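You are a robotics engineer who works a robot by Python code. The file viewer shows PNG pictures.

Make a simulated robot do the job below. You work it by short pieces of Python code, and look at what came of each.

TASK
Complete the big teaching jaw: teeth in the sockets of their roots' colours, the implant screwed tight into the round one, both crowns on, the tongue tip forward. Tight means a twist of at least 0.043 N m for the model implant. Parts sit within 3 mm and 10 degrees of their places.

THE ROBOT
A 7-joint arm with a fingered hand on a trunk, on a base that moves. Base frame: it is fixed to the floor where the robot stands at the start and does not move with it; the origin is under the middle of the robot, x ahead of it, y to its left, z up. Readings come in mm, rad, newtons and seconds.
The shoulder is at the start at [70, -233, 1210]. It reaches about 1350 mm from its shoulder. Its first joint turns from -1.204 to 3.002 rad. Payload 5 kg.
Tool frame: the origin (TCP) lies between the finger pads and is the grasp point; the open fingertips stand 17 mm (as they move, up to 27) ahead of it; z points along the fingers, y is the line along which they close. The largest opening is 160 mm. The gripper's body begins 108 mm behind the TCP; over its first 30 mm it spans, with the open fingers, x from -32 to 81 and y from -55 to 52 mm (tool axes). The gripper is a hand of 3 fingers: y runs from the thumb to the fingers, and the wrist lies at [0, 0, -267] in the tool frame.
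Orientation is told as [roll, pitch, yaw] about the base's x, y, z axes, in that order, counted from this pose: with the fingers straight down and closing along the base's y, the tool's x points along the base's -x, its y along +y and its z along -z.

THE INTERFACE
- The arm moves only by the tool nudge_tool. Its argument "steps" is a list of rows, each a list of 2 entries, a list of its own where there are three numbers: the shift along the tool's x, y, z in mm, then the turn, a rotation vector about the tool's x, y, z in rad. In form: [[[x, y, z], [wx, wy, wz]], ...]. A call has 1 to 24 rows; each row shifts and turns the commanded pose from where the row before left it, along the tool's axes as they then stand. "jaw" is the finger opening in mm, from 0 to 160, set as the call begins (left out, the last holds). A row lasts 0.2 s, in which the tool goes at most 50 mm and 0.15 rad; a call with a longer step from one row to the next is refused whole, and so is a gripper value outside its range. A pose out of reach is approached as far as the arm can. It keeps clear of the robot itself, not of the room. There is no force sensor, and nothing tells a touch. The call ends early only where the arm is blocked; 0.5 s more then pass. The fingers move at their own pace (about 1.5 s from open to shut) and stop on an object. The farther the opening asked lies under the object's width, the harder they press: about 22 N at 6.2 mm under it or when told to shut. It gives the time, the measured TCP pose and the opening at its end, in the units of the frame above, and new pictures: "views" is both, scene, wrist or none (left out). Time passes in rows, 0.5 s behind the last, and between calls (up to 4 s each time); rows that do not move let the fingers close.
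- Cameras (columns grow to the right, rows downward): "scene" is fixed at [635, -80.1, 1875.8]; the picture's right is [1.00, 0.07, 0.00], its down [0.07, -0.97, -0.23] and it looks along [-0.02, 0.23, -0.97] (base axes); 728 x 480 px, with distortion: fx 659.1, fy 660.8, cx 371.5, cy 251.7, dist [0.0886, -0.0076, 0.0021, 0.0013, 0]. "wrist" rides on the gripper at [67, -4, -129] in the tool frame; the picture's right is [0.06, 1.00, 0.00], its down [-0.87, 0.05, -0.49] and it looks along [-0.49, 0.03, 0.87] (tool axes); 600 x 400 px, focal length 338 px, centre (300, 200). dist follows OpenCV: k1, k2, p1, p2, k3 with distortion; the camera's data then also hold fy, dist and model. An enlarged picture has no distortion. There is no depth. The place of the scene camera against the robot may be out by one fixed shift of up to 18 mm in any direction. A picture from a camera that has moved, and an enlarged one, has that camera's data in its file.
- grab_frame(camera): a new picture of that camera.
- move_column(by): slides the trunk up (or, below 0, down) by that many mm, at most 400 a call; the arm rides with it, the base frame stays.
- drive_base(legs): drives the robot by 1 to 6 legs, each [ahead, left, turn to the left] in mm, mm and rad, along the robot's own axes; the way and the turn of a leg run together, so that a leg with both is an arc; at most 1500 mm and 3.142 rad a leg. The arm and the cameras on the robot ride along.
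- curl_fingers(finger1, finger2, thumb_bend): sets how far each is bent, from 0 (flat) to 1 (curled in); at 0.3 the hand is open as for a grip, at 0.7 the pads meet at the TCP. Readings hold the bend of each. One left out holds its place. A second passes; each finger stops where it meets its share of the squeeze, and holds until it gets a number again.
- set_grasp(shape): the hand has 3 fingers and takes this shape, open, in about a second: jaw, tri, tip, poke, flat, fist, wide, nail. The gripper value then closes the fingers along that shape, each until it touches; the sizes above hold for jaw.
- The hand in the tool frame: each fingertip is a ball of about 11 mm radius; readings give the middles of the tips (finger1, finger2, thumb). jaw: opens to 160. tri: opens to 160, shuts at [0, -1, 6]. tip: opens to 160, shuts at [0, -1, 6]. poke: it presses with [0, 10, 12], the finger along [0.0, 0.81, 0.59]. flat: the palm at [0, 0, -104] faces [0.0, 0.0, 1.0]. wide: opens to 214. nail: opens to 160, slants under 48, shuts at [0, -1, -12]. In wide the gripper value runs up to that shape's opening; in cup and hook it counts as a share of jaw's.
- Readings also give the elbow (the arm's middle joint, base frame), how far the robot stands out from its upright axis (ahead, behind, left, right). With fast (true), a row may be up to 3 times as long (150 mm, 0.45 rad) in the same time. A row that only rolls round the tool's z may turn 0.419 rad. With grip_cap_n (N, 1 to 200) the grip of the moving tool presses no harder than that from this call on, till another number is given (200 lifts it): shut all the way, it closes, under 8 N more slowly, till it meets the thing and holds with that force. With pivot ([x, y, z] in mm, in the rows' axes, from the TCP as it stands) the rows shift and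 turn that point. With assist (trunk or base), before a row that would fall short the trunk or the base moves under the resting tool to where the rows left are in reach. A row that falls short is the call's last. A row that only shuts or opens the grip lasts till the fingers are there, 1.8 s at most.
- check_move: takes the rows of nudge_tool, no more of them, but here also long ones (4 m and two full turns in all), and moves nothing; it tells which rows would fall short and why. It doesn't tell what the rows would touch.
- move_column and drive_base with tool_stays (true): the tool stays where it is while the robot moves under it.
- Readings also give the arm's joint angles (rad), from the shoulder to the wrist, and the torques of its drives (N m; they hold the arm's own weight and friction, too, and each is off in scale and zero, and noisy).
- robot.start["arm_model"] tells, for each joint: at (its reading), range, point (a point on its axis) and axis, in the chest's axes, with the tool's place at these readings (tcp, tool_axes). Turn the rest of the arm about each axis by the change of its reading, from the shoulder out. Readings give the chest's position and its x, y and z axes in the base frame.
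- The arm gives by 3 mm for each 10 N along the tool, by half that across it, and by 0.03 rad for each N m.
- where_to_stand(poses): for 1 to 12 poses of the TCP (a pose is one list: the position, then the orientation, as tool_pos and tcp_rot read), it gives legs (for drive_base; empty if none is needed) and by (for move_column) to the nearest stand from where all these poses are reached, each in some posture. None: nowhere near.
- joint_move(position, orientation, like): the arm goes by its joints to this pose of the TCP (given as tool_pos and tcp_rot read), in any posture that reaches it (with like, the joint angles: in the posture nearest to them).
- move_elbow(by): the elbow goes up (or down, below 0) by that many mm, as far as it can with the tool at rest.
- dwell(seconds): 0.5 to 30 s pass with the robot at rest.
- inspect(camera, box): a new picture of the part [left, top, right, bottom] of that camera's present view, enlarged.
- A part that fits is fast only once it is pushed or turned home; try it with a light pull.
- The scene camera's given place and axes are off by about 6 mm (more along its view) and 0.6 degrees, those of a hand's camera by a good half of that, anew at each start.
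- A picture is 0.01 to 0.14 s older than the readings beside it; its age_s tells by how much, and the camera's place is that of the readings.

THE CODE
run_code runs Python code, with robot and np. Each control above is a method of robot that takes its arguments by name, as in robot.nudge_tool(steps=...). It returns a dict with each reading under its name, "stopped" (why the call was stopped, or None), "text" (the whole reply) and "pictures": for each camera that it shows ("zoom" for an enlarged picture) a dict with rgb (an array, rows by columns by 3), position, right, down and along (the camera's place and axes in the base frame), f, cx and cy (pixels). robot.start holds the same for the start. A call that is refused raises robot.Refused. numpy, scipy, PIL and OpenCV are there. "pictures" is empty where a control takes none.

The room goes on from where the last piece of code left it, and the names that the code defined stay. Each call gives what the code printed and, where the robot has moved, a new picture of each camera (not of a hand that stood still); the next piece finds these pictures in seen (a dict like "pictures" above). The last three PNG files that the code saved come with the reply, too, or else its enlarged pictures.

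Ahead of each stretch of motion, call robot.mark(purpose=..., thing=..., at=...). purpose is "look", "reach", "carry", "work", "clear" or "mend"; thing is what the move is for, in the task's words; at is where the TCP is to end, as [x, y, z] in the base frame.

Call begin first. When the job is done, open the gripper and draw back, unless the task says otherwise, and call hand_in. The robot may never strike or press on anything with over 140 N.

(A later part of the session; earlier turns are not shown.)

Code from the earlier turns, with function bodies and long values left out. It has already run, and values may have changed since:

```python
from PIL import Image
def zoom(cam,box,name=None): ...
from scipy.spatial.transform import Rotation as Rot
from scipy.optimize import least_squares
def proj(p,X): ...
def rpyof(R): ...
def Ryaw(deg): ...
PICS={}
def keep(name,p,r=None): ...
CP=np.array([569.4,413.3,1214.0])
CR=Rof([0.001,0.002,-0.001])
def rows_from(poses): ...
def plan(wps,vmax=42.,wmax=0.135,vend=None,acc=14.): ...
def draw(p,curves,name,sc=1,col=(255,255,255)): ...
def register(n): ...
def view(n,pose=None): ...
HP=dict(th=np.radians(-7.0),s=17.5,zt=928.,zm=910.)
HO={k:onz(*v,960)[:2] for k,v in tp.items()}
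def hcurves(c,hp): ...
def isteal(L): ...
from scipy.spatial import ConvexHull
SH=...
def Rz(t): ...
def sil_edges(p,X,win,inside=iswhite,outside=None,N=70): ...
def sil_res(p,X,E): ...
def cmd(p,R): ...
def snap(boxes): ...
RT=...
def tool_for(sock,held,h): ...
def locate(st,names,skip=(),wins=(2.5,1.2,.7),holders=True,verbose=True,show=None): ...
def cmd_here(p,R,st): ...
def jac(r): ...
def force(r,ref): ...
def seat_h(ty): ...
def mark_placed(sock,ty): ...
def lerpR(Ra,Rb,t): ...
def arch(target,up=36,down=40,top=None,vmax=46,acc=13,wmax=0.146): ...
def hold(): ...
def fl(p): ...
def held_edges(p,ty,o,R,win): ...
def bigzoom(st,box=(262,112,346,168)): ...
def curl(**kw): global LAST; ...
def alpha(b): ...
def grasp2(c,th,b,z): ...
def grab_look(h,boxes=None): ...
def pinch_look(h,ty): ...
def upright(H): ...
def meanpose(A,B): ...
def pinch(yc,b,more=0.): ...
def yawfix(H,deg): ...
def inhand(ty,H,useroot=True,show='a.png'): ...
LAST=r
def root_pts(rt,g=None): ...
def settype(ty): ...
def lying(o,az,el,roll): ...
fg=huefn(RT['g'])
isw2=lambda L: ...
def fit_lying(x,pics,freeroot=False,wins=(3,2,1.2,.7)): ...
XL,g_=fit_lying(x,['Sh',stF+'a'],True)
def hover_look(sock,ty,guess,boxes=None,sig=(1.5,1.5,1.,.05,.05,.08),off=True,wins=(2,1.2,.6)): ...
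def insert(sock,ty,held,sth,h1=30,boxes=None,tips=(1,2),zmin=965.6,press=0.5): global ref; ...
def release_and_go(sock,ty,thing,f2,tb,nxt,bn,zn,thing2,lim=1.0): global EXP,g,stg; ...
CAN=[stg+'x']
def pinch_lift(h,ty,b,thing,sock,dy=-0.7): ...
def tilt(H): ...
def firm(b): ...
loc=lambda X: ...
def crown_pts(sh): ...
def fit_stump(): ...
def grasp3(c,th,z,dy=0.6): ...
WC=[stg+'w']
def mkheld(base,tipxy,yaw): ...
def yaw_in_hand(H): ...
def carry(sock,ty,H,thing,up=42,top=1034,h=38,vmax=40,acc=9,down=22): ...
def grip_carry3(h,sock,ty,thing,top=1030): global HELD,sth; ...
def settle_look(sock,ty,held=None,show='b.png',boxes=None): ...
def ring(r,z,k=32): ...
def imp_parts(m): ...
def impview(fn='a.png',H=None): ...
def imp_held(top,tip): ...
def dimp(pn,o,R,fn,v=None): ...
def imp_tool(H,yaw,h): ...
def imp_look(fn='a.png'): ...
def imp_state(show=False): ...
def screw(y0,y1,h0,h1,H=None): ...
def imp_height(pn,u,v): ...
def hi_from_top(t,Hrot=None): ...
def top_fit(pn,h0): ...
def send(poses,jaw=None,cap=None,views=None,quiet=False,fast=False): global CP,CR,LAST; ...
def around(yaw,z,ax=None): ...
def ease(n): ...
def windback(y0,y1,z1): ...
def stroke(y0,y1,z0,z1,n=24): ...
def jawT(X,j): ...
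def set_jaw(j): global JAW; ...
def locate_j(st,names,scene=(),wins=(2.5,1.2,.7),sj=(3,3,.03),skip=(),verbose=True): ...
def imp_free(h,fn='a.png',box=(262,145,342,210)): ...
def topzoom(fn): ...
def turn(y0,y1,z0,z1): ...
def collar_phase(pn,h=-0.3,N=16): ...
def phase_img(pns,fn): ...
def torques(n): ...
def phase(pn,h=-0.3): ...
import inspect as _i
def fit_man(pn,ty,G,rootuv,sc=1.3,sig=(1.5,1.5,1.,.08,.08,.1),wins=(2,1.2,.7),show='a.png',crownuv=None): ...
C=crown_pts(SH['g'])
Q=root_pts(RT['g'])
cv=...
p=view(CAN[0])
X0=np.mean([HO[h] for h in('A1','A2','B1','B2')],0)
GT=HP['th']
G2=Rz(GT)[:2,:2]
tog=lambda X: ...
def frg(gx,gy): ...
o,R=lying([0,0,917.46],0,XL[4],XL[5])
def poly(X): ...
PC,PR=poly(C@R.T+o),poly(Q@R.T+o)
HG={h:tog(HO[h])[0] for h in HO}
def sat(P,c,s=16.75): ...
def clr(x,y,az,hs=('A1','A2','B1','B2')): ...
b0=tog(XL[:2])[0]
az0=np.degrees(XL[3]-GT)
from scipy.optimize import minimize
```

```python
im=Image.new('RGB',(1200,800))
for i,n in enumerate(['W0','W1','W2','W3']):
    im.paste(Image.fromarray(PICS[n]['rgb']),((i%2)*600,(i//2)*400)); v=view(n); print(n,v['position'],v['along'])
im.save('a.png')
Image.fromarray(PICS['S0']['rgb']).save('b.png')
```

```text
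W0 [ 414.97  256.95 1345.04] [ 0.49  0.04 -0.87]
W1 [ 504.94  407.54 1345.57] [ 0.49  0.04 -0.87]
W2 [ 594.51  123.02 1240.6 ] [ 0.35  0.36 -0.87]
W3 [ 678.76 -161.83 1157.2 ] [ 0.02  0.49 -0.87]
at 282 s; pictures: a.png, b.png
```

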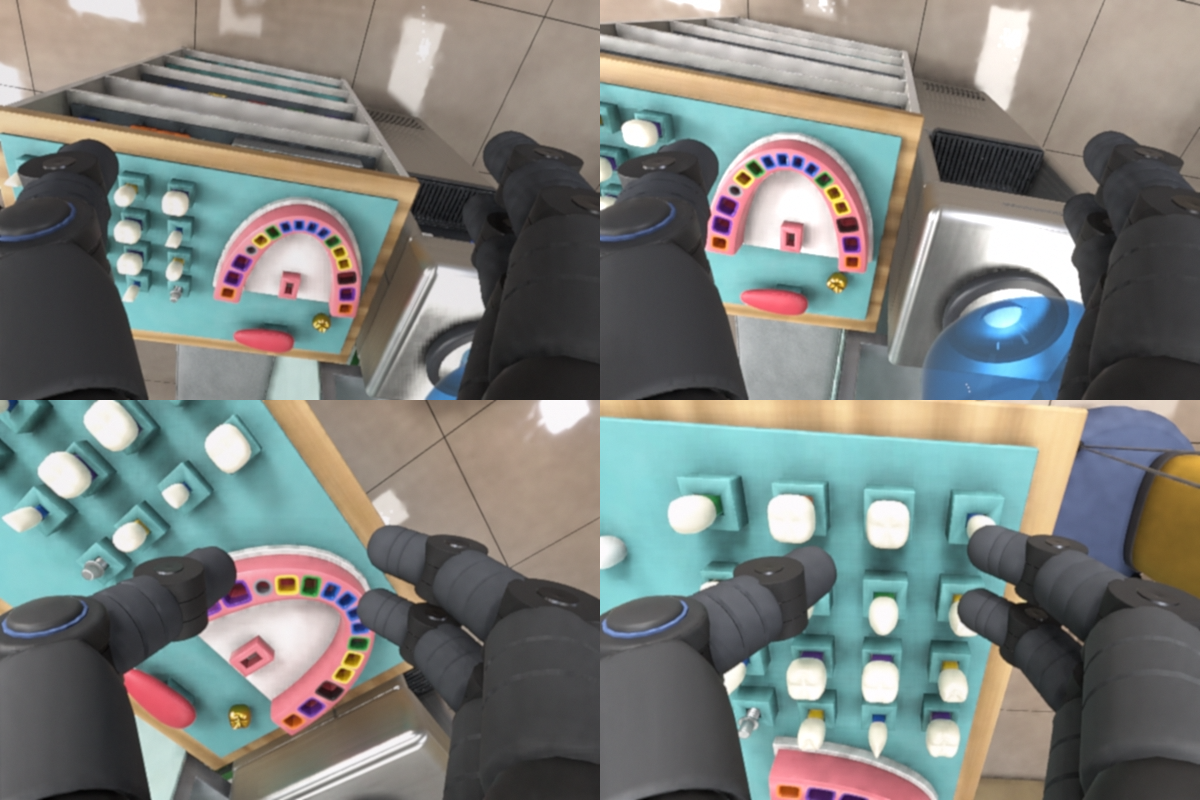

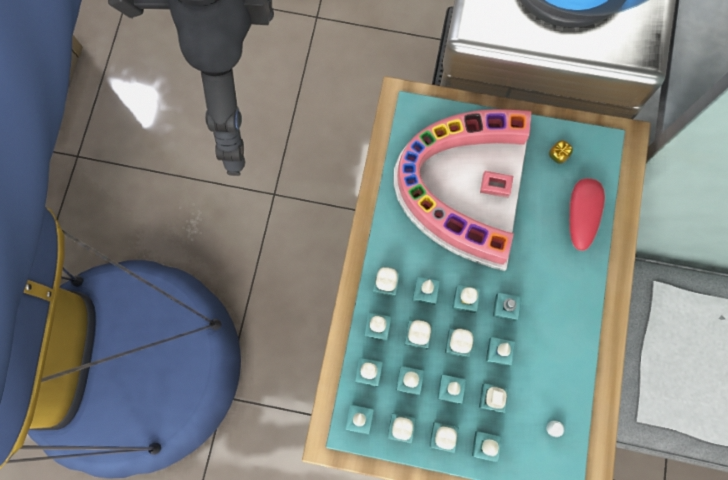

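```python
def leanheld(beta,b=10.5,s=8.0,al=None,off=0.):
    """the tooth in the tool frame, its root swung by beta toward the camera's side about the pinch line"""
    al=alpha(b) if al is None else al
    d=np.array([-np.sin(np.radians(al)),np.cos(np.radians(al)),0]); e=np.array([d[1],-d[0],0]); be=np.radians(beta)
    z=-(np.array([0,0,1.])*np.cos(be)+e*np.sin(be)); x=np.cross(d,z)
    return np.array([-7.6,-0.5,6.])-s*z+off*x,np.c_[x,d,z]
def tool_on(o,Rt,held): R=Rt@held[1].T; return o-R@held[0],R
def thumbpose(c,yaw,tl,tip):
    """tool pose with the thumb's ball at c, tilted so that the fingers are higher"""
    R=Ryaw(yaw)@Rot.from_rotvec([np.radians(tl),0,0]).as_matrix(); return np.array(c,float)-R@tip,R
tp=np.array([0,-52,5.])
for tl in(12,-12):
    p_,R_=thumbpose([0,0,0],83,tl,tp); print(tl,p_+R_@[0,52,6])
for beta in(35,45):
  for az in(-7,-40):
    Hh=leanheld(beta); o,Rt=lying([858,45,917.5],np.radians(az),0.127,0)
    pk=tool_on(o,Rt,Hh); ins=tool_for('g-',Hh,6)
    print(beta,az,'pick',pk[0],np.degrees(rpyof(pk[1])),'tool x',pk[1][:,0],'z',pk[1][:,2]); print('   ins',ins[0],np.degrees(rpyof(ins[1])),ins[1][:,0],ins[1][:,2])
    seq=[(CP+[0,0,40],CR),thumbpose([688,79,935],83,-12,tp),thumbpose([852,47,935],83,-12,tp),(pk[0]+[0,0,30],pk[1]),pk,(pk[0]+[0,0,90],pk[1]),(ins[0]+[0,0,50],ins[1]),ins]
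    print(robot.check_move(steps=rows_from(seq))['text'][:700])
```

```text
12 [-100.76   12.37  -22.6 ]
-12 [-101.18   12.42   20.64]
35 -7 pick [865.17  41.68 927.89] [22.68 43.19 24.41] tool x [-0.66 -0.3   0.68] z [-0.73  0.09 -0.67]
   ins [730.1  224.1  967.62] [-14.9  -32.04 156.98] [ 0.78 -0.33 -0.53] [-0.37  0.44 -0.82]
would fall short: row 4, 5, 6, 7 (row 4: joint 3, 5 at its end (1 is at the shoulder); short by 19.0 mm and 0.349 rad; another posture of the arm reaches the last pose; with assist the robot looks for a place from which the rows are in reach)
fingertips at the last pose, as now bent (base frame): [[718.0, 186.0, 948.0], [704.0, 212.0, 968.0], [739.0, 244.0, 971.0]]
35 -40 pick [862.2   38.31 927.89] [22.68 43.19 -8.59] tool x [-0.72  0.11  0.68] z [-0.57  0.48 -0.67]
   ins [730.1  224.1  967.62] [-14.9  -32.04 156.98] [ 0.78 -0.33 -0.53] [-0.37  0.44 -0.82]
every row is in reach
fingertips at the last pose, as now bent (base frame): [[718.0, 186.0, 948.0], [704.0, 212.0, 968.0], [739.0, 244.0, 971.0]]
45 -7 pick [863.56  41.87 927.68] [16.38 34.47 20.45] tool x [-0.77 -0.29  0.57] z [-0.61  0.07 -0.79]
   ins [730.1  224.11 965.99] [-20.81 -40.85 160.5 ] [ 0.71 -0.25 -0.65] [-0.46  0.54 -0.71]
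would fall short: row 6 (row 6: joint 3, 5 at its end (1 is at the shoulder); short by 35.0 mm and 0.0 rad; another posture of the arm reaches the last pose; with assist the robot looks for a place from which the rows are in reach)
fingertips at the last pose, as now bent (base frame): [[715.0, 190.0, 943.0], [704.0, 213.0, 968.0], [740.0, 244.0, 971.0]]
45 -40 pick [860.96  39.35 927.68] [ 16.38  34.47 -12.55] tool x [-0.8   0.18  0.57] z [-0.47  0.39 -0.79]
   ins [730.1  224.11 965.99] [-20.81 -40.85 160.5 ] [ 0.71 -0.25 -0.65] [-0.46  0.54 -0.71]
every row is in reach
fingertips at the last pose, as now bent (base frame): [[716.0, 190.0, 943.0], [704.0, 212.0, 968.0], [740.0, 244.0, 971.0]]
at 282 s; pictures: scene, wrist
```

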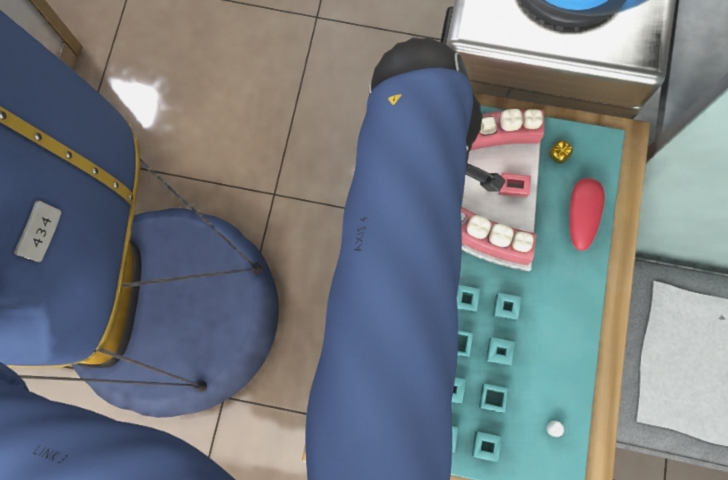

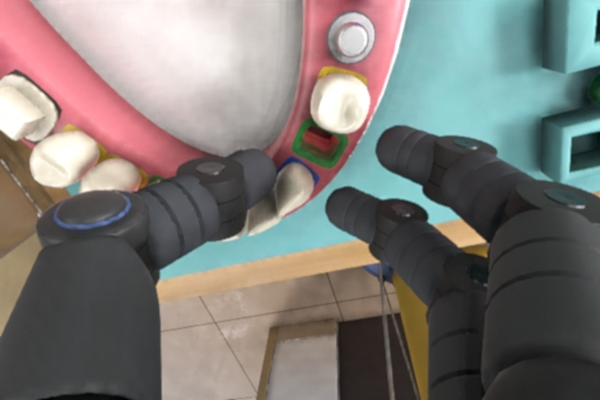

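```python
TL=-12; YP=83; tp=np.array([0,-51.5,5.])
c0=np.r_[frg(0.85,11.75),946]
g=thumbpose(c0,YP,TL,tp)
robot.mark(purpose='mend',thing='fallen green-rooted tooth',at=fl(g[0]))
ps=arch(cmd(*g),up=26,down=22,top=1012); print(len(ps)); r=send(ps,jaw=80); print(r['bend'],r['fingertips'])
st,nm=snap([[130,100,310,220],[0,0,300,200],[250,0,600,233],[130,200,440,400]])
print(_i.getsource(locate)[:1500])
```

```text
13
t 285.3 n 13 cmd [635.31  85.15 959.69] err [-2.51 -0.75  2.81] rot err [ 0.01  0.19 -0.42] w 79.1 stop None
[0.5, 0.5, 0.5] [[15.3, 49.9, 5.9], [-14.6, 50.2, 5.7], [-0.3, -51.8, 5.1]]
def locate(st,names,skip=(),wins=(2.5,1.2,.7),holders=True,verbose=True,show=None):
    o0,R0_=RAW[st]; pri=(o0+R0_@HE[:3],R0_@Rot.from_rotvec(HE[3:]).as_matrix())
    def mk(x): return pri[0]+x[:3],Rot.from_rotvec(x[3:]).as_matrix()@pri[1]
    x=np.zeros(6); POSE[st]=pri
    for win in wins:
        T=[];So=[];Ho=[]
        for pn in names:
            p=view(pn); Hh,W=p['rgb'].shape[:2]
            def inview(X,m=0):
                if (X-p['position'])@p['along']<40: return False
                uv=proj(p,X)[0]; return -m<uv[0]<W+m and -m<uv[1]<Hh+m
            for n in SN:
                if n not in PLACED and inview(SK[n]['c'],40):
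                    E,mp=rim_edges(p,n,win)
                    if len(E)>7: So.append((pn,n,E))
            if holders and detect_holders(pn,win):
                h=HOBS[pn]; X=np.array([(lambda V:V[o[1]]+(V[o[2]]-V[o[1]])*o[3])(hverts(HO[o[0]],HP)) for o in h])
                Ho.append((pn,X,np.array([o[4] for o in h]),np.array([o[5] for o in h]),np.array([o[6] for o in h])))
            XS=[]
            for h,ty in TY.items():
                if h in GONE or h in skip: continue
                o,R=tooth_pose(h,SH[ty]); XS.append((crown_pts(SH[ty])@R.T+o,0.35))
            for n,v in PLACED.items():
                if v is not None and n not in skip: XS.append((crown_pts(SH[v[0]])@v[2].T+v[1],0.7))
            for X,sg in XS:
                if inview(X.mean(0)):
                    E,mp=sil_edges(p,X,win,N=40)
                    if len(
at 285 s; pictures: scene, wrist, 789_zoom.png, 790_zoom.png, 791_zoom.png
```

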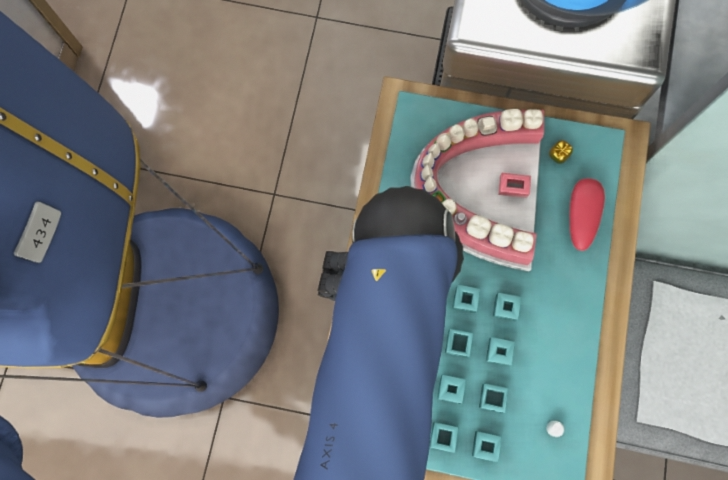

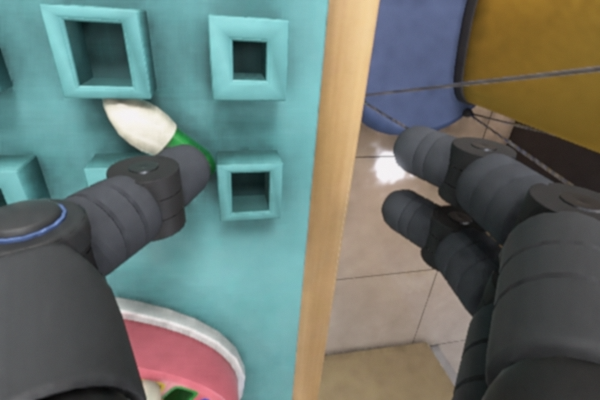

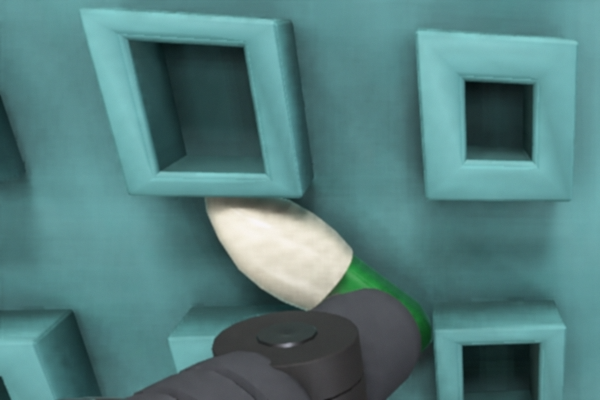

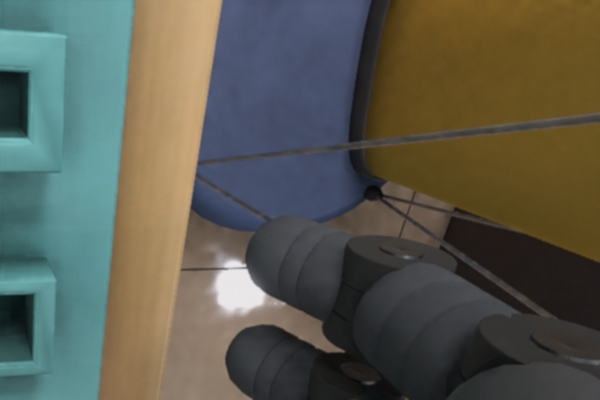

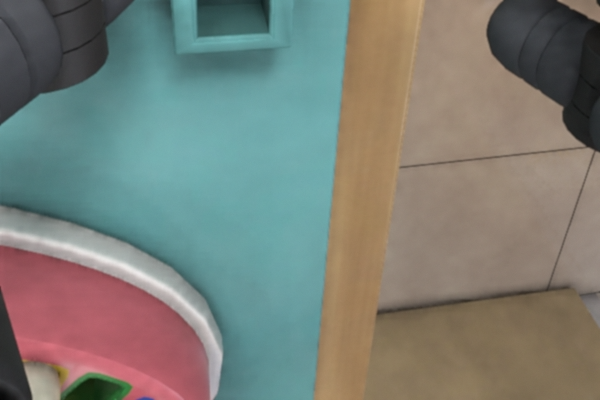

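```python
def can_fit(x,pics,wins=(3,2,1.2,.7),sig=(4,4,1.0,.3,.08,.15),fn='a.png',extra=()):
    x=np.array(x[:6],float); x00=x.copy()
    def un(y): o,R=lying(y[:3],*y[3:6]); return crown_pts(SH['g'])@R.T+o,root_pts(RT['g'])@R.T+o
    for win in wins:
        C_,Q_=un(x); ob=[]
        for pn in pics:
            p=view(pn); Ec,mp=sil_edges(p,C_,win,inside=isw2,outside=lambda S:isteal(S)|fg(S),N=120); Er,mr=sil_edges(p,Q_,win,inside=fg,outside=lambda S:isteal(S)&~fg(S),N=160); ob.append((p,Ec,Er,mp))
        def res(y):
            C_,Q_=un(y); r=[]
            for p,Ec,Er,mp in ob:
                if len(Ec): r.append(sil_res(p,C_,Ec)*mp/.25)
                if len(Er): r.append(sil_res(p,Q_,Er)*mp/.25)
            r=np.concatenate(r); r=np.sign(r)*np.sqrt(2*np.log1p(r*r))
            return np.r_[r,(y-x00)/sig]
        x=least_squares(res,x,x_scale=[1,1,1,.03,.03,.05],max_nfev=25).x
    C_,Q_=un(x); print('base',x[:3],'grid',tog(x[:2])[0],'az grid',np.degrees(x[3]-GT).round(1),'el,roll',np.degrees(x[4:6]),'low',C_[:,2].min().round(1),Q_[:,2].min().round(1),[(len(o[1]),len(o[2])) for o in ob])
    p=view(pics[0]); cv=[]
    for X in(C_,Q_): v=ConvexHull(proj(p,X)).vertices; cv.append(X[np.r_[v,v[0]]])
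    for h in HO:
        if np.linalg.norm(HO[h]-x[:2])<75: cv+=[hcurves(HO[h],HP)[0]]
    draw(p,cv+list(extra),fn,1.4,col=(255,0,0)); return x
def push_look(guess,**kw):
    st,nm=snap([[50,50,260,190],[0,0,330,220]])
    p,R=locate(st,nm[1:],wins=(3.5,2,1.2,.7)); c=p+R@np.array(LAST['fingertips'][2]); x=can_fit(guess,nm[:1],**kw)
    o,Rt=lying(x[:3],x[3],0,0); d=c-o
    print('ball',c,'grid',tog(c)[0],'along',(d@Rt[:,2]).round(1),'side',(d@Rt[:,1]).round(1),'up',d[2].round(1)); return st,c,x
stp,cb,xt=push_look(XL)
```

```text
W133 rims [] hold 47 teeth 0 med 0.23 vs reading [ 1.05 -0.33  0.05] [-0.03 -0.06 -0.11] 
   TCP [634.    85.68 963.26] [12.28  0.23 82.75] true-cmd [-1.32  0.54  3.57] [ 0.    0.15 -0.52]
base [692.65  73.81 918.23] grid [11.54  6.17] az grid -43.6 el,roll [ 5.95 -0.05] low 909.2 910.0 [(65, 56)]
ball [683.16  79.67 947.26] grid [ 1.38 10.79] along -10.5 side -3.7 up 29.0
at 285 s; pictures: a.png
```

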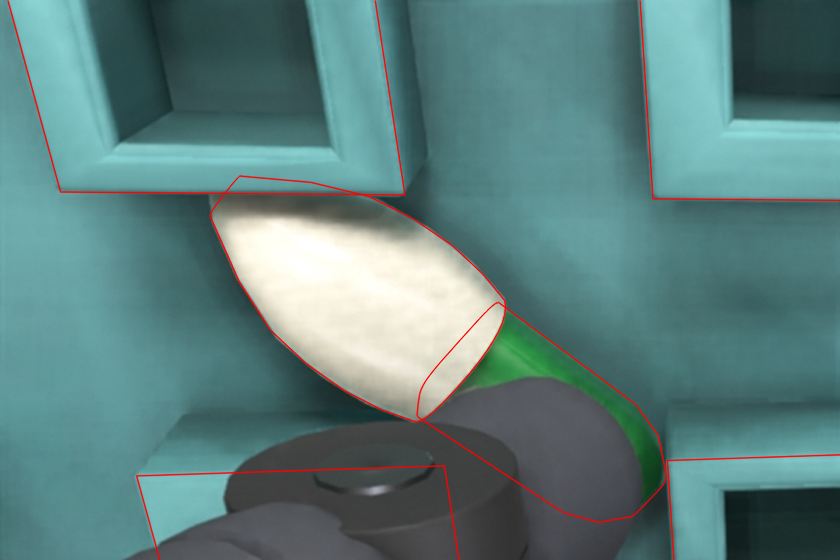

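```python
def ballpath(pts,vmax=4,acc=2.):
    return plan([(CP+np.r_[frg(gx,gy),z]-cb,CR) for gx,gy,z in pts],vmax=vmax,acc=acc)
robot.mark(purpose='mend',thing='fallen green-rooted tooth',at=fl(CP+np.r_[frg(10,4),935]-cb))
ref=LAST
ps=ballpath([(1.2,11,937.5),(2.2,10.1,935.0),(6,7,934.9),(10,4,934.9)],vmax=5,acc=2.5); r=send(ps); print(force(r,ref),r['fingertips'])
xg=xt.copy(); xg[:2]=frg(16.5,2.8); xg[3]=GT+np.radians(-30)
stp,cb,xt=push_look(xg,wins=(5,3,2,1.2,.7))
```

```text
t 287.1 n 7 cmd [643.01  77.33 947.33] err [-0.91  1.57  3.57] rot err [ 0.09 -0.11 -0.25] w 79.2 stop None
[-0.45  0.56  1.84] [[15.3, 49.9, 5.9], [-14.6, 50.2, 5.7], [-0.3, -51.8, 5.1]]
W134 rims [] hold 32 teeth 0 med 0.22 vs reading [0.18 0.53 0.48] [ 0.02 -0.02  0.03] 
   TCP [642.44  78.87 952.38] [12.01  0.03 82.85] true-cmd [-0.57  1.54  5.05] [ 0.17 -0.14 -0.42]
base [700.22  68.94 917.58] grid [19.66  2.3 ] az grid -33.0 el,roll [6.2 0.5] low 908.5 909.2 [(34, 64)]
ball [691.69  72.99 936.61] grid [10.69  5.24] along -9.1 side -2.4 up 19.0
at 287 s; pictures: scene, wrist, a.png
```

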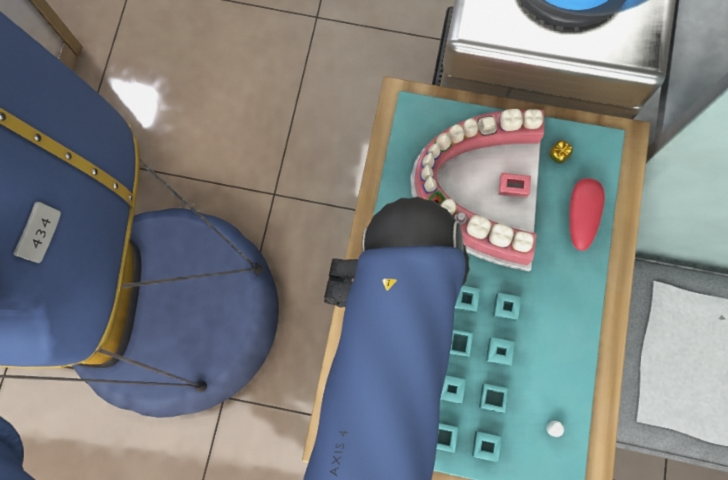

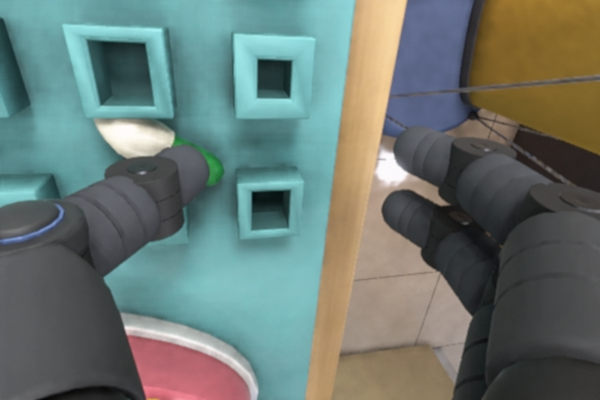

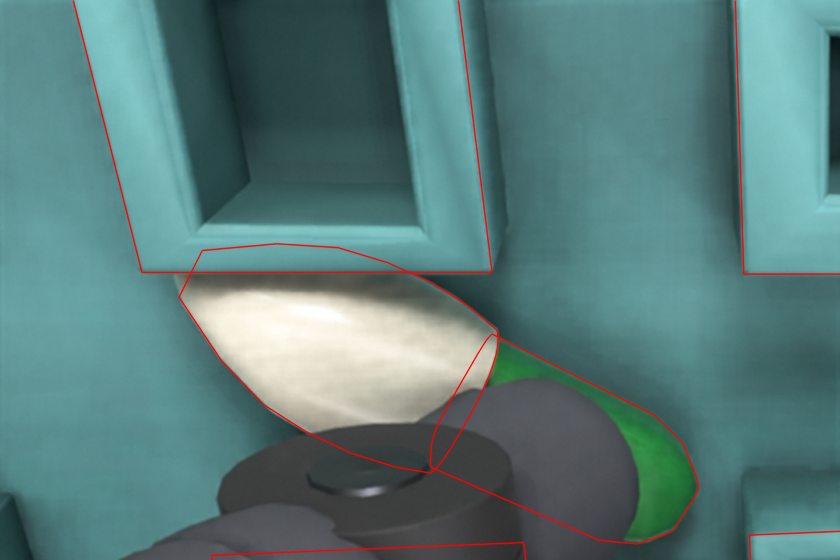

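```python
robot.mark(purpose='mend',thing='fallen green-rooted tooth',at=fl(CP+np.r_[frg(24.5,-4),935.4]-cb))
ps=ballpath([(17,0.8,935.6),(24.5,-4.0,935.4)],vmax=5,acc=2.5); r=send(ps); print(force(r,ref),r['fingertips'])
xg=xt.copy(); xg[:2]=frg(33.5,-4.5); xg[3]=GT+np.radians(-8)
stp,cb,xt=push_look(xg,wins=(5,3,2,1.2,.7))
```

```text
t 288.8 n 6 cmd [655.54  66.42 946.12] err [-1.64  2.08  4.68] rot err [ 0.17 -0.35 -0.25] w 77.9 stop None
[-5.27  1.51  9.51] [[15.3, 49.9, 5.9], [-14.6, 50.2, 5.7], [0.7, -49.0, 4.2]]
W135 rims [] hold 32 teeth 0 med 0.13 vs reading [0.92 0.52 0.55] [ 0.04 -0.05 -0.03] 
   TCP [653.56  68.5  951.71] [11.83 -0.02 83.13] true-cmd [-1.99  2.08  5.59] [ 0.19 -0.33 -0.15]
base [708.26  64.97 917.46] grid [28.13 -0.62] az grid -19.3 el,roll [5.45 2.69] low 908.4 909.2 [(24, 57)]
ball [700.23  62.17 937.56] grid [20.53 -4.41] along -5.9 side -6.1 up 20.1
at 289 s; pictures: scene, wrist, a.png
```

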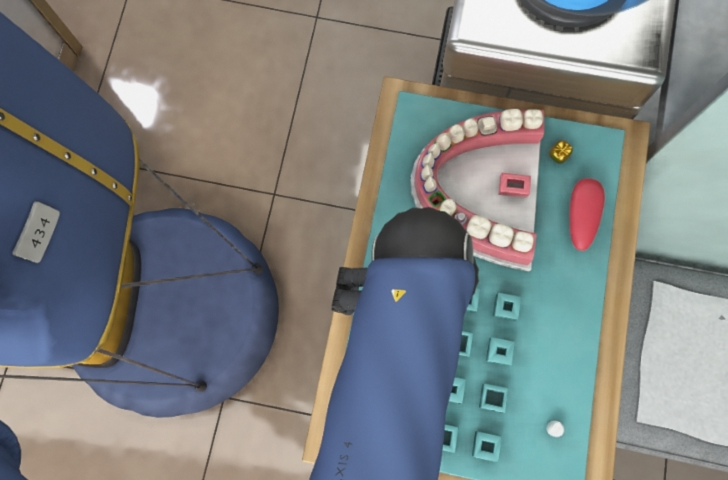

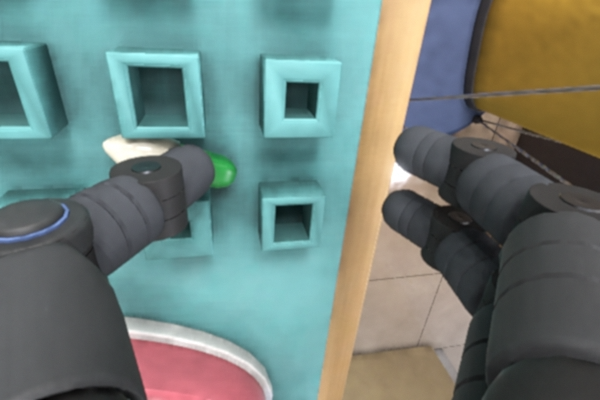

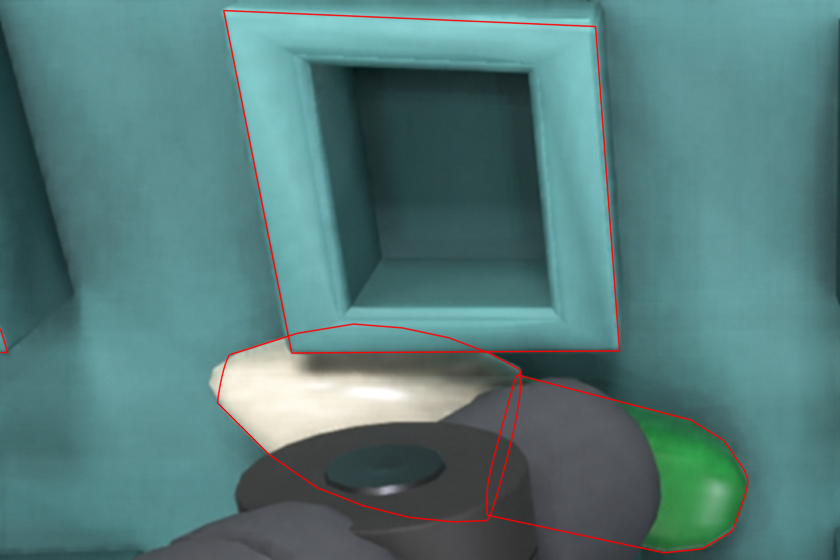

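```python
cb=np.r_[frg(24.0,-3.6),935.6]
robot.mark(purpose='mend',thing='fallen green-rooted tooth',at=fl(CP+np.r_[frg(40,2.4),935]-cb))
a=(CP+np.r_[frg(17.3,-0.9),935.1]-cb,CR); b=(CP+np.r_[frg(40,2.4),934.9]-cb,CR)
ps=plan([a],vmax=5,acc=4); sv=CP.copy(); CP=a[0]; ps+=plan([b],vmax=5.5,acc=2.5); CP=sv
r=send(ps); print(force(r,ref),r['fingertips'])
xg=xt.copy(); xg[:2]=frg(49,2); xg[3]=GT+np.radians(-10)
stp,cb,xt=push_look(xg,wins=(5,3,2,1.2,.7))
```

```text
t 291.2 n 10 cmd [672.17  70.36 945.42] err [-2.27  1.54  7.58] rot err [-0.01 -0.44 -0.36] w 80.6 stop None
[-5.02  0.35  6.55] [[15.3, 49.9, 5.9], [-14.6, 50.2, 5.7], [0.4, -53.0, 5.2]]
W136 rims [] hold 43 teeth 0 med 0.22 vs reading [1.   0.85 0.31] [ 0.05 -0.07  0.06] 
   TCP [670.47  72.59 952.52] [11.81  0.11 82.78] true-cmd [-1.7   2.23  7.1 ] [ 0.07 -0.33 -0.5 ]
base [726.57  64.68 918.92] grid [46.34  1.4 ] az grid -14.6 el,roll [6.18 2.79] low 909.9 910.4 [(66, 51)]
ball [720.82  65.77 936.58] grid [40.5   1.75] along -5.7 side -1.1 up 17.7
at 291 s; pictures: scene, wrist, a.png
```

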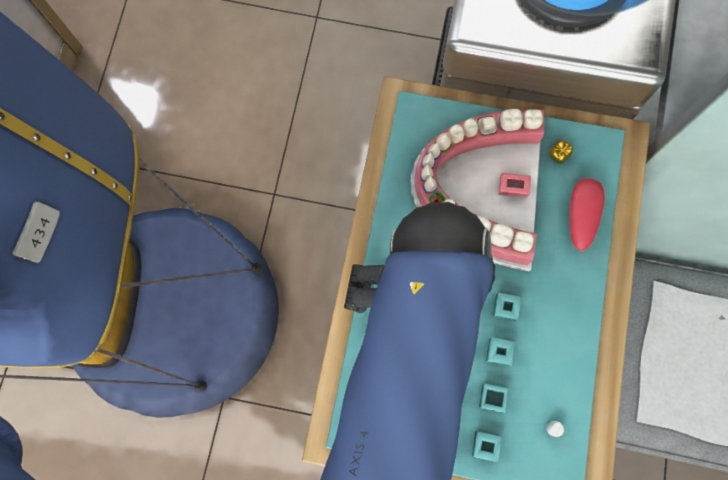

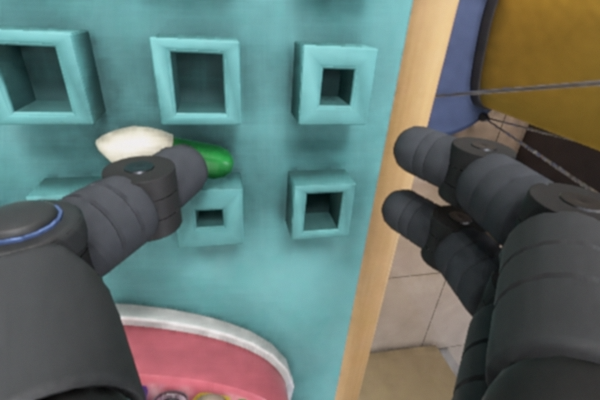

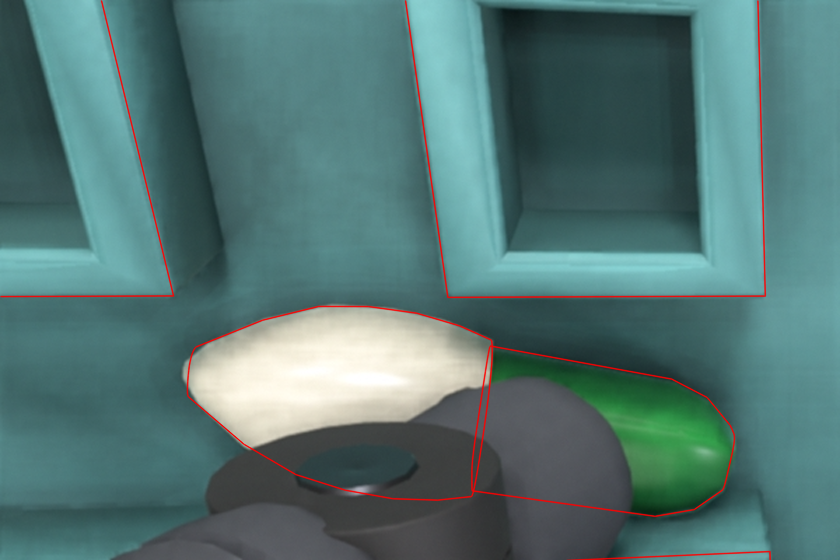

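```python
robot.mark(purpose='mend',thing='fallen green-rooted tooth',at=fl(CP+np.r_[frg(88,1.5),936.9]-cb))
r=send(ballpath([(88,1.5,936.9)],vmax=8,acc=3)); print(force(r,ref),r['fingertips'])
xg=xt.copy(); xg[:2]=frg(93,1.2); xg[2]=918
stp,cb,xt=push_look(xg,wins=(5,3,2,1.2,.7))
```

```text
t 293.3 n 9 cmd [719.26  64.11 945.74] err [-2.56  0.79  5.66] rot err [-0.01 -0.44 -0.31] w 80.6 stop None
[-5.37  1.34  6.47] [[15.3, 49.9, 5.9], [-14.6, 50.2, 5.7], [0.0, -52.2, 5.2]]
W137 rims [] hold 25 teeth 0 med 0.19 vs reading [ 0.12  1.93 -0.3 ] [ 0.1  -0.01 -0.05] 
   TCP [717.06  65.99 951.29] [11.79  0.02 82.94] true-cmd [-2.2   1.88  5.56] [ 0.15 -0.36 -0.33]
base [772.61  59.84 917.19] grid [92.62  2.4 ] az grid -15.0 el,roll [ 4.53 -5.84] low 907.9 909.1 [(43, 63)]
ball [766.72  59.84 935.54] grid [86.78  1.66] along -5.5 side -2.2 up 18.4
at 293 s; pictures: scene, wrist, a.png
```

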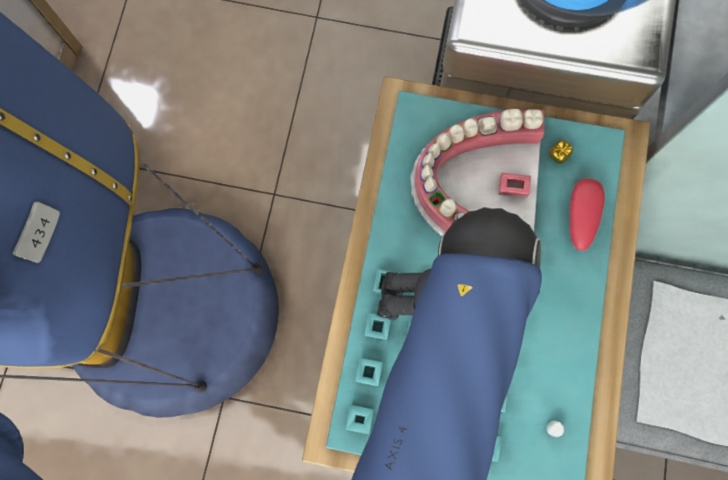

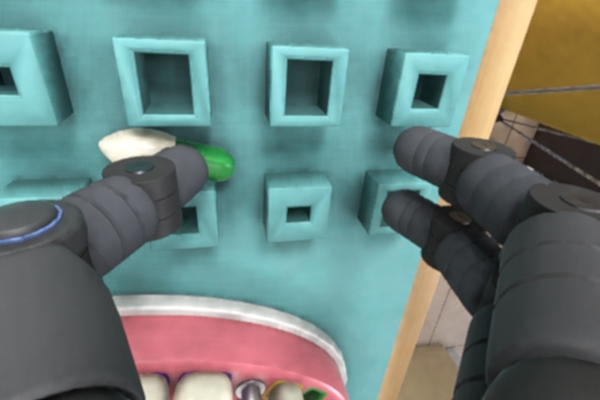

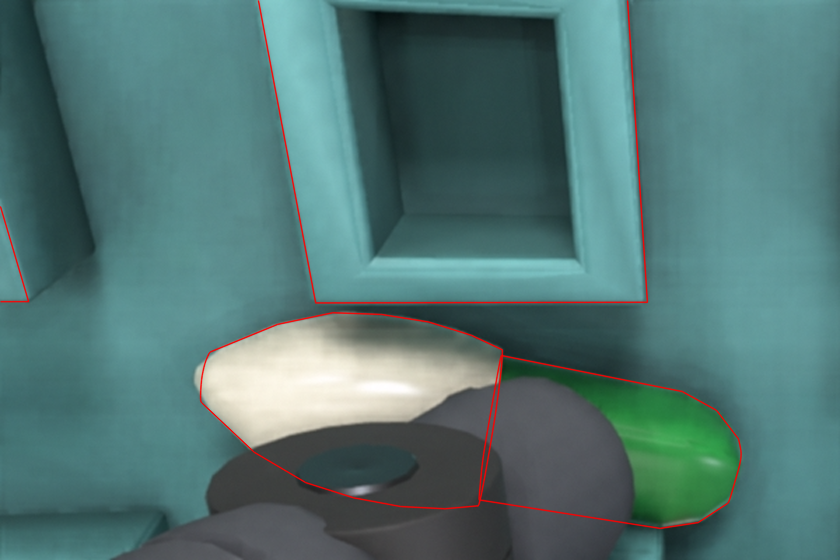

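```python
tip_t=np.array([0,-52.4,5.2]); cbc=CP+CR@tip_t
def bp(gx,gy,z,dyaw):
    R=Rz(np.radians(dyaw))@CR; return cbc+np.r_[frg(gx,gy),z]-cb-R@tip_t,R
wps=[bp(130,1.5,935.5,0),bp(176,1.2,935.5,0),bp(196,-2.5,935.5,-15),bp(212,-11,935.5,-30)]
Hh=leanheld(35); o,Rt=lying(np.r_[frg(216,-14),917.5],GT+np.radians(-45),0.127,0); pk=tool_on(o,Rt,Hh); ins=tool_for('g-',Hh,6)
print(robot.check_move(steps=rows_from(wps+[(pk[0]+[0,0,30],pk[1]),pk,(pk[0]+[0,0,90],pk[1]),(ins[0]+[0,0,50],ins[1]),ins]))['text'][:300])
robot.mark(purpose='mend',thing='fallen green-rooted tooth',at=fl(wps[-1][0]))
ps=plan(wps,vmax=11,acc=3,wmax=0.08); print(len(ps)); r=send(ps); print(force(r,ref),r['fingertips'])
xg=xt.copy(); xg[:2]=frg(216,-13.5); xg[2]=917.5; xg[3]=GT+np.radians(-43); xg[4:6]=[0.11,0]
stp,cb,xt=push_look(xg,wins=(6,4,3,2,1.2,.7))
```

```text
would fall short: row 8, 9 (row 8: joint 5, 7 at its end (1 is at the shoulder); short by 149.0 mm and 1.745 rad; another posture of the arm reaches the last pose; with assist the robot looks for a place from which the rows are in reach)
fingertips at the last pose, as now bent (base frame): [[714.0
19
t 297.5 n 19 cmd [851.52  59.85 945.7 ] err [-2.72 -3.85  4.5 ] rot err [-0.19 -0.41 -0.39] w 81.0 stop None
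[-4.65  0.71  1.03] [[15.3, 49.9, 5.9], [-14.6, 50.2, 5.7], [-0.3, -52.9, 5.1]]
W138 rims [] hold 26 teeth 0 med 0.21 vs reading [-0.2   1.14  0.38] [ 0.07  0.01 -0.1 ] 
   TCP [850.2   59.01 950.74] [11.57  0.04 52.62] true-cmd [-1.33 -0.84  5.05] [-0.19 -0.55 -0.65]
base [899.7   32.04 917.52] grid [222.2   -9.13] az grid -3.2 el,roll [11.93 13.9 ] low 908.7 906.3 [(2, 81)]
ball [890.74  28.4  935.14] grid [213.77 -13.88] along -8.2 side -5.2 up 17.6
at 297 s; pictures: scene, wrist, a.png
```

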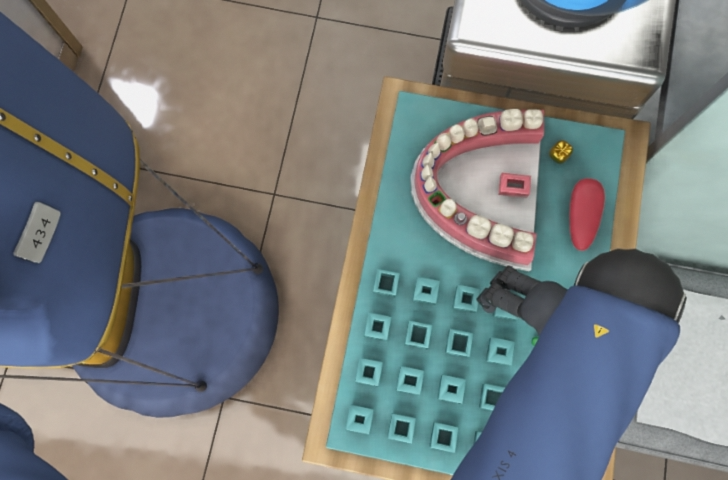

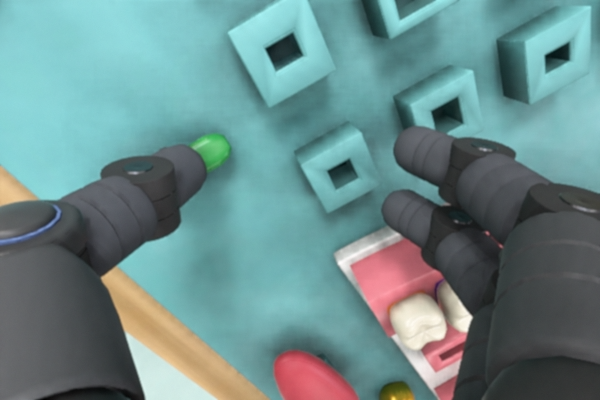

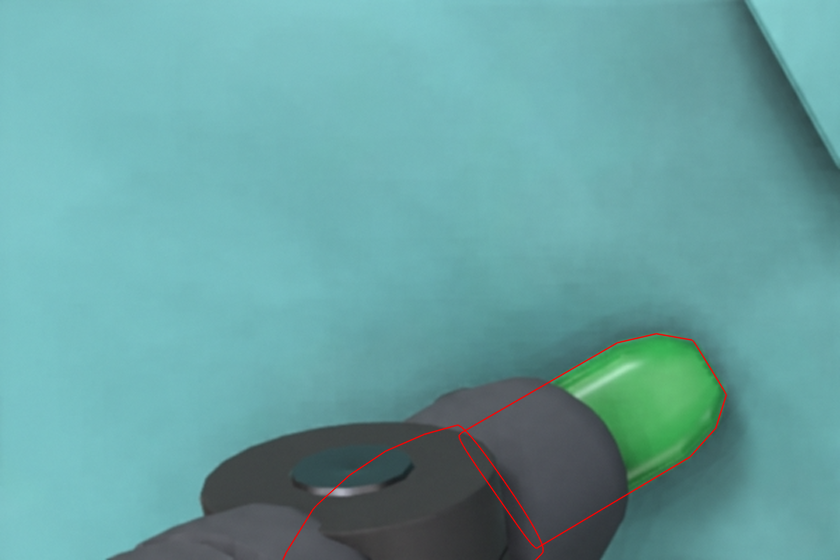

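```python
print(LAST['joint angles'],LAST['elbow'])
def slerp(Ra,Rb,t): return Rot.from_rotvec(Rot.from_matrix(Rb@Ra.T).as_rotvec()*t).as_matrix()@Ra
for beta in(35,40,45,50,55):
    Hh=leanheld(beta); o,Rt=lying([899.7,32,917.5],GT+np.radians(-3.2),0.127,0); pk=tool_on(o,Rt,Hh); ins=tool_for('g-',Hh,6)
    seq=[(CP+[0,0,25],CR),(pk[0]+[0,0,25],pk[1]),pk,(pk[0]+[0,0,20],pk[1]),(np.array([850,80,1030.]),Ryaw(70)),(np.array([770,170,1040.]),Ryaw(130)),(ins[0]+[0,0,50],ins[1]),ins]
    print(beta,robot.check_move(steps=rows_from(seq))['text'].split('\n')[0][:260])
```

```text
[2.002, 0.476, -2.03, 1.703, -1.213, 0.534, 0.293] [634.6, -310.5, 1408.4]
35 would fall short: row 2, 3, 4, 5 (row 2: joint 3, 5 at its end (1 is at the shoulder); short by 21.0 mm and 0.297 rad; another posture of the arm reaches the last pose; with assist the robot looks for a place from which the rows are in reach)
40 would fall short: row 2, 3, 4, 5 (row 2: joint 3, 5 at its end (1 is at the shoulder); short by 15.0 mm and 0.209 rad; another posture of the arm reaches the last pose; with assist the robot looks for a place from which the rows are in reach)
45 would fall short: row 2, 3, 4 (row 2: joint 3, 5 at its end (1 is at the shoulder); short by 6.0 mm and 0.087 rad; another posture of the arm reaches the last pose; with assist the robot looks for a place from which the rows are in reach)
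50 every row is in reach
55 every row is in reach
at 297 s; pictures: scene, wrist
```

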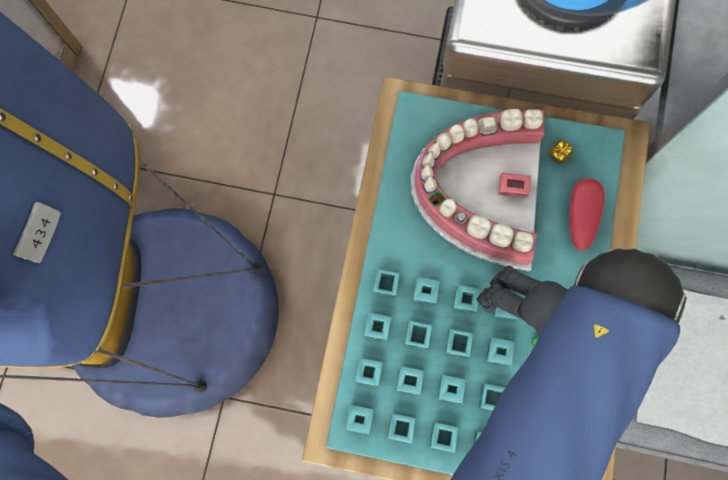

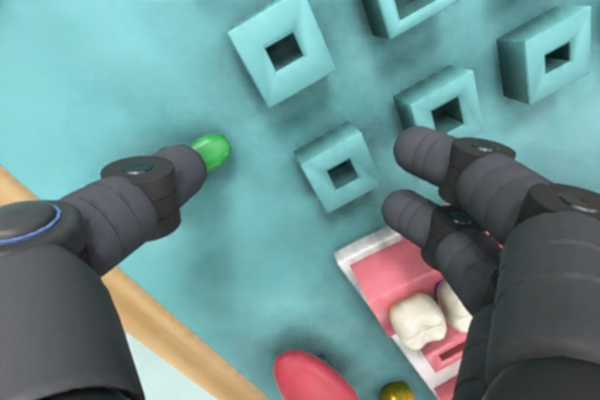

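```python
BETA=50
def pickpose(x,off=2.4,roll=-2.8,beta=None):
    o,Rt=lying(x[:3],x[3],x[4],np.radians(roll)); return tool_on(o,Rt,leanheld(BETA if beta is None else beta,off=off))
xg=np.r_[899.7,32,917.4,GT+np.radians(-3.2),0.115,0]
for roll in(-2.8,2.8):
    pk=pickpose(xg,roll=roll); print(roll,[(pk[0]+pk[1]@t).round(1) for t in ([0,-17.5,5.5],[-15,16.5,6],[0,-26,5.2],[-15,25,6],[15,25,6])])
```

```text
-2.8 [array([903.6,  12.5, 922.3]), array([911. ,  48.8, 919.6]), array([904.9,   4.2, 921.2]), array([909.9,  57.1, 921. ]), array([885.1,  51. , 936.8])]
2.8 [array([903.8,  12.2, 920.5]), array([910.8,  48.7, 921.4]), array([905.2,   4. , 918.6]), array([909.5,  56.8, 923.5]), array([884.6,  48.9, 938.3])]
at 297 s; pictures: none, as the robot has not moved
```

```python
pk=pickpose(xg); hv=cmd(pk[0]+[0,0,24],pk[1])
robot.mark(purpose='mend',thing='fallen green-rooted tooth',at=fl(pk[0]))
mid=((CP+hv[0])/2+[0,0,24],slerp(CR,hv[1],.5))
ps=plan([(CP+[-1.5,0,16],CR),mid,hv],vmax=30,acc=9); print(len(ps))
print(robot.check_move(steps=rows_from(ps))['text'].split('\n')[0][:260])
r=send(ps,jaw=28); print(r['fingertips'],r['joint angles'],r['elbow'])
st,nm=snap([[200,70,410,210],[100,0,500,267],[300,0,600,200],[0,0,300,200]])
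p,R=locate(st,nm[1:],wins=(3.5,2,1.2,.7)); xt=can_fit(xg,nm[:1],wins=(6,4,3,2,1.2,.7),sig=(4,4,.6,.3,.04,.2))
```

```text
11
every row is in reach
t 300.1 n 11 cmd [905.18  28.51 951.36] err [ 0.22 -1.21  2.04] rot err [ 0.08 -0.12 -0.55] w 26.5 stop None
[[14.8, 24.5, 7.1], [-15.3, 24.1, 6.5], [-0.5, -25.8, 5.2]] [2.0, 0.08, -2.534, 1.127, -1.461, 1.253, 0.398] [686.0, -104.6, 1416.2]
W139 rims [] hold 84 teeth 0 med 0.33 vs reading [-0.58 -0.24 -0.34] [-0.04  0.03  0.03] 
   TCP [905.21  28.59 953.61] [11.09 31.67 13.73] true-cmd [0.03 0.07 2.24] [-0.   -0.09 -0.52]
base [900.5   34.2  917.52] grid [222.72  -6.89] az grid 0.6 el,roll [7.16 1.55] low 908.6 908.8 [(61, 121)]
at 300 s; pictures: scene, wrist, a.png
```

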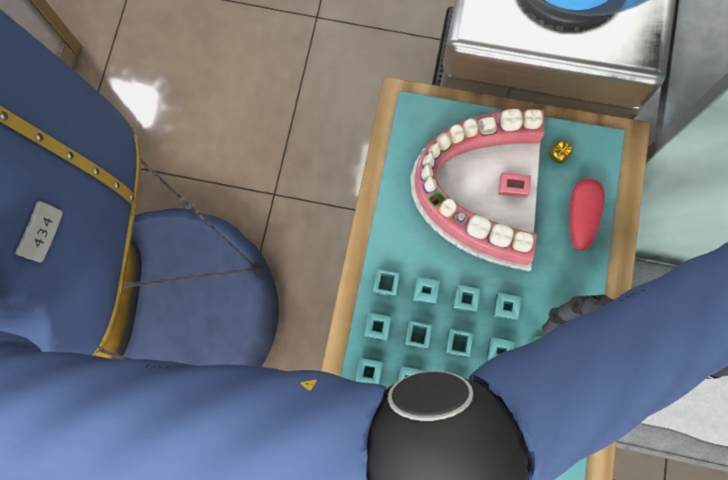

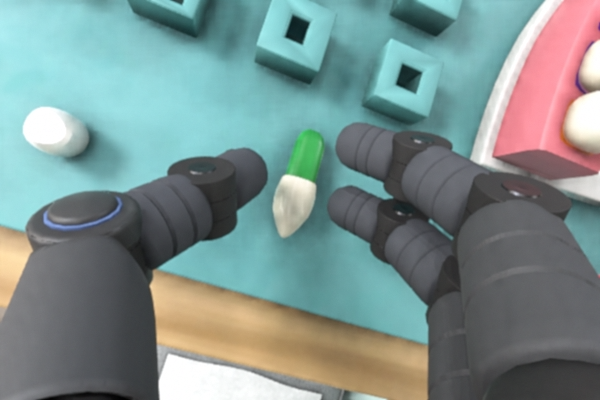

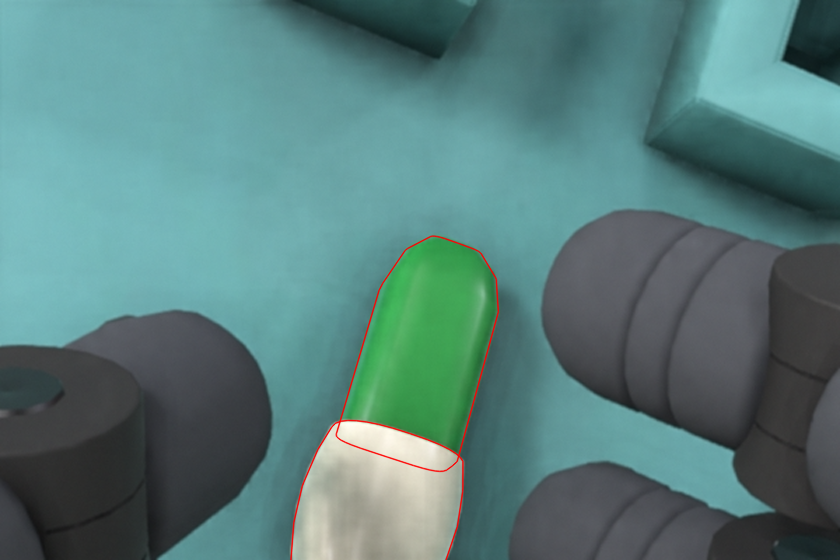

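```python
stc=st
keep(stc+'t',zoom('wrist',[210,122,390,242])); keep(stc+'w',zoom('wrist',[5,95,110,165],'b.png')); WC.append(stc+'w')
xt=can_fit(xt,[stc+'t'],wins=(2,1.2,.7),sig=(4,4,.6,.3,.04,.2))
for beta in(48,50,52,54):
    pk=pickpose(xt,beta=beta); c_=cmd_here(*pk,stc)
    print(beta,robot.check_move(steps=rows_from([c_,(c_[0]+[0,0,20],c_[1])]))['text'].split('\n')[0][:200])
```

```text
base [900.45  34.26 917.31] grid [222.67  -6.84] az grid 0.6 el,roll [6.96 1.44] low 908.3 908.6 [(104, 121)]
48 would fall short: row 1 (row 1: joint 3, 5 at its end (1 is at the shoulder); short by 19.0 mm and 0.07 rad; the last pose is in reach with the trunk moved by 100.0 mm; with assist the robot looks for
50 every row is in reach
52 every row is in reach
54 every row is in reach
at 300 s; pictures: scene, wrist, b.png, a.png
```

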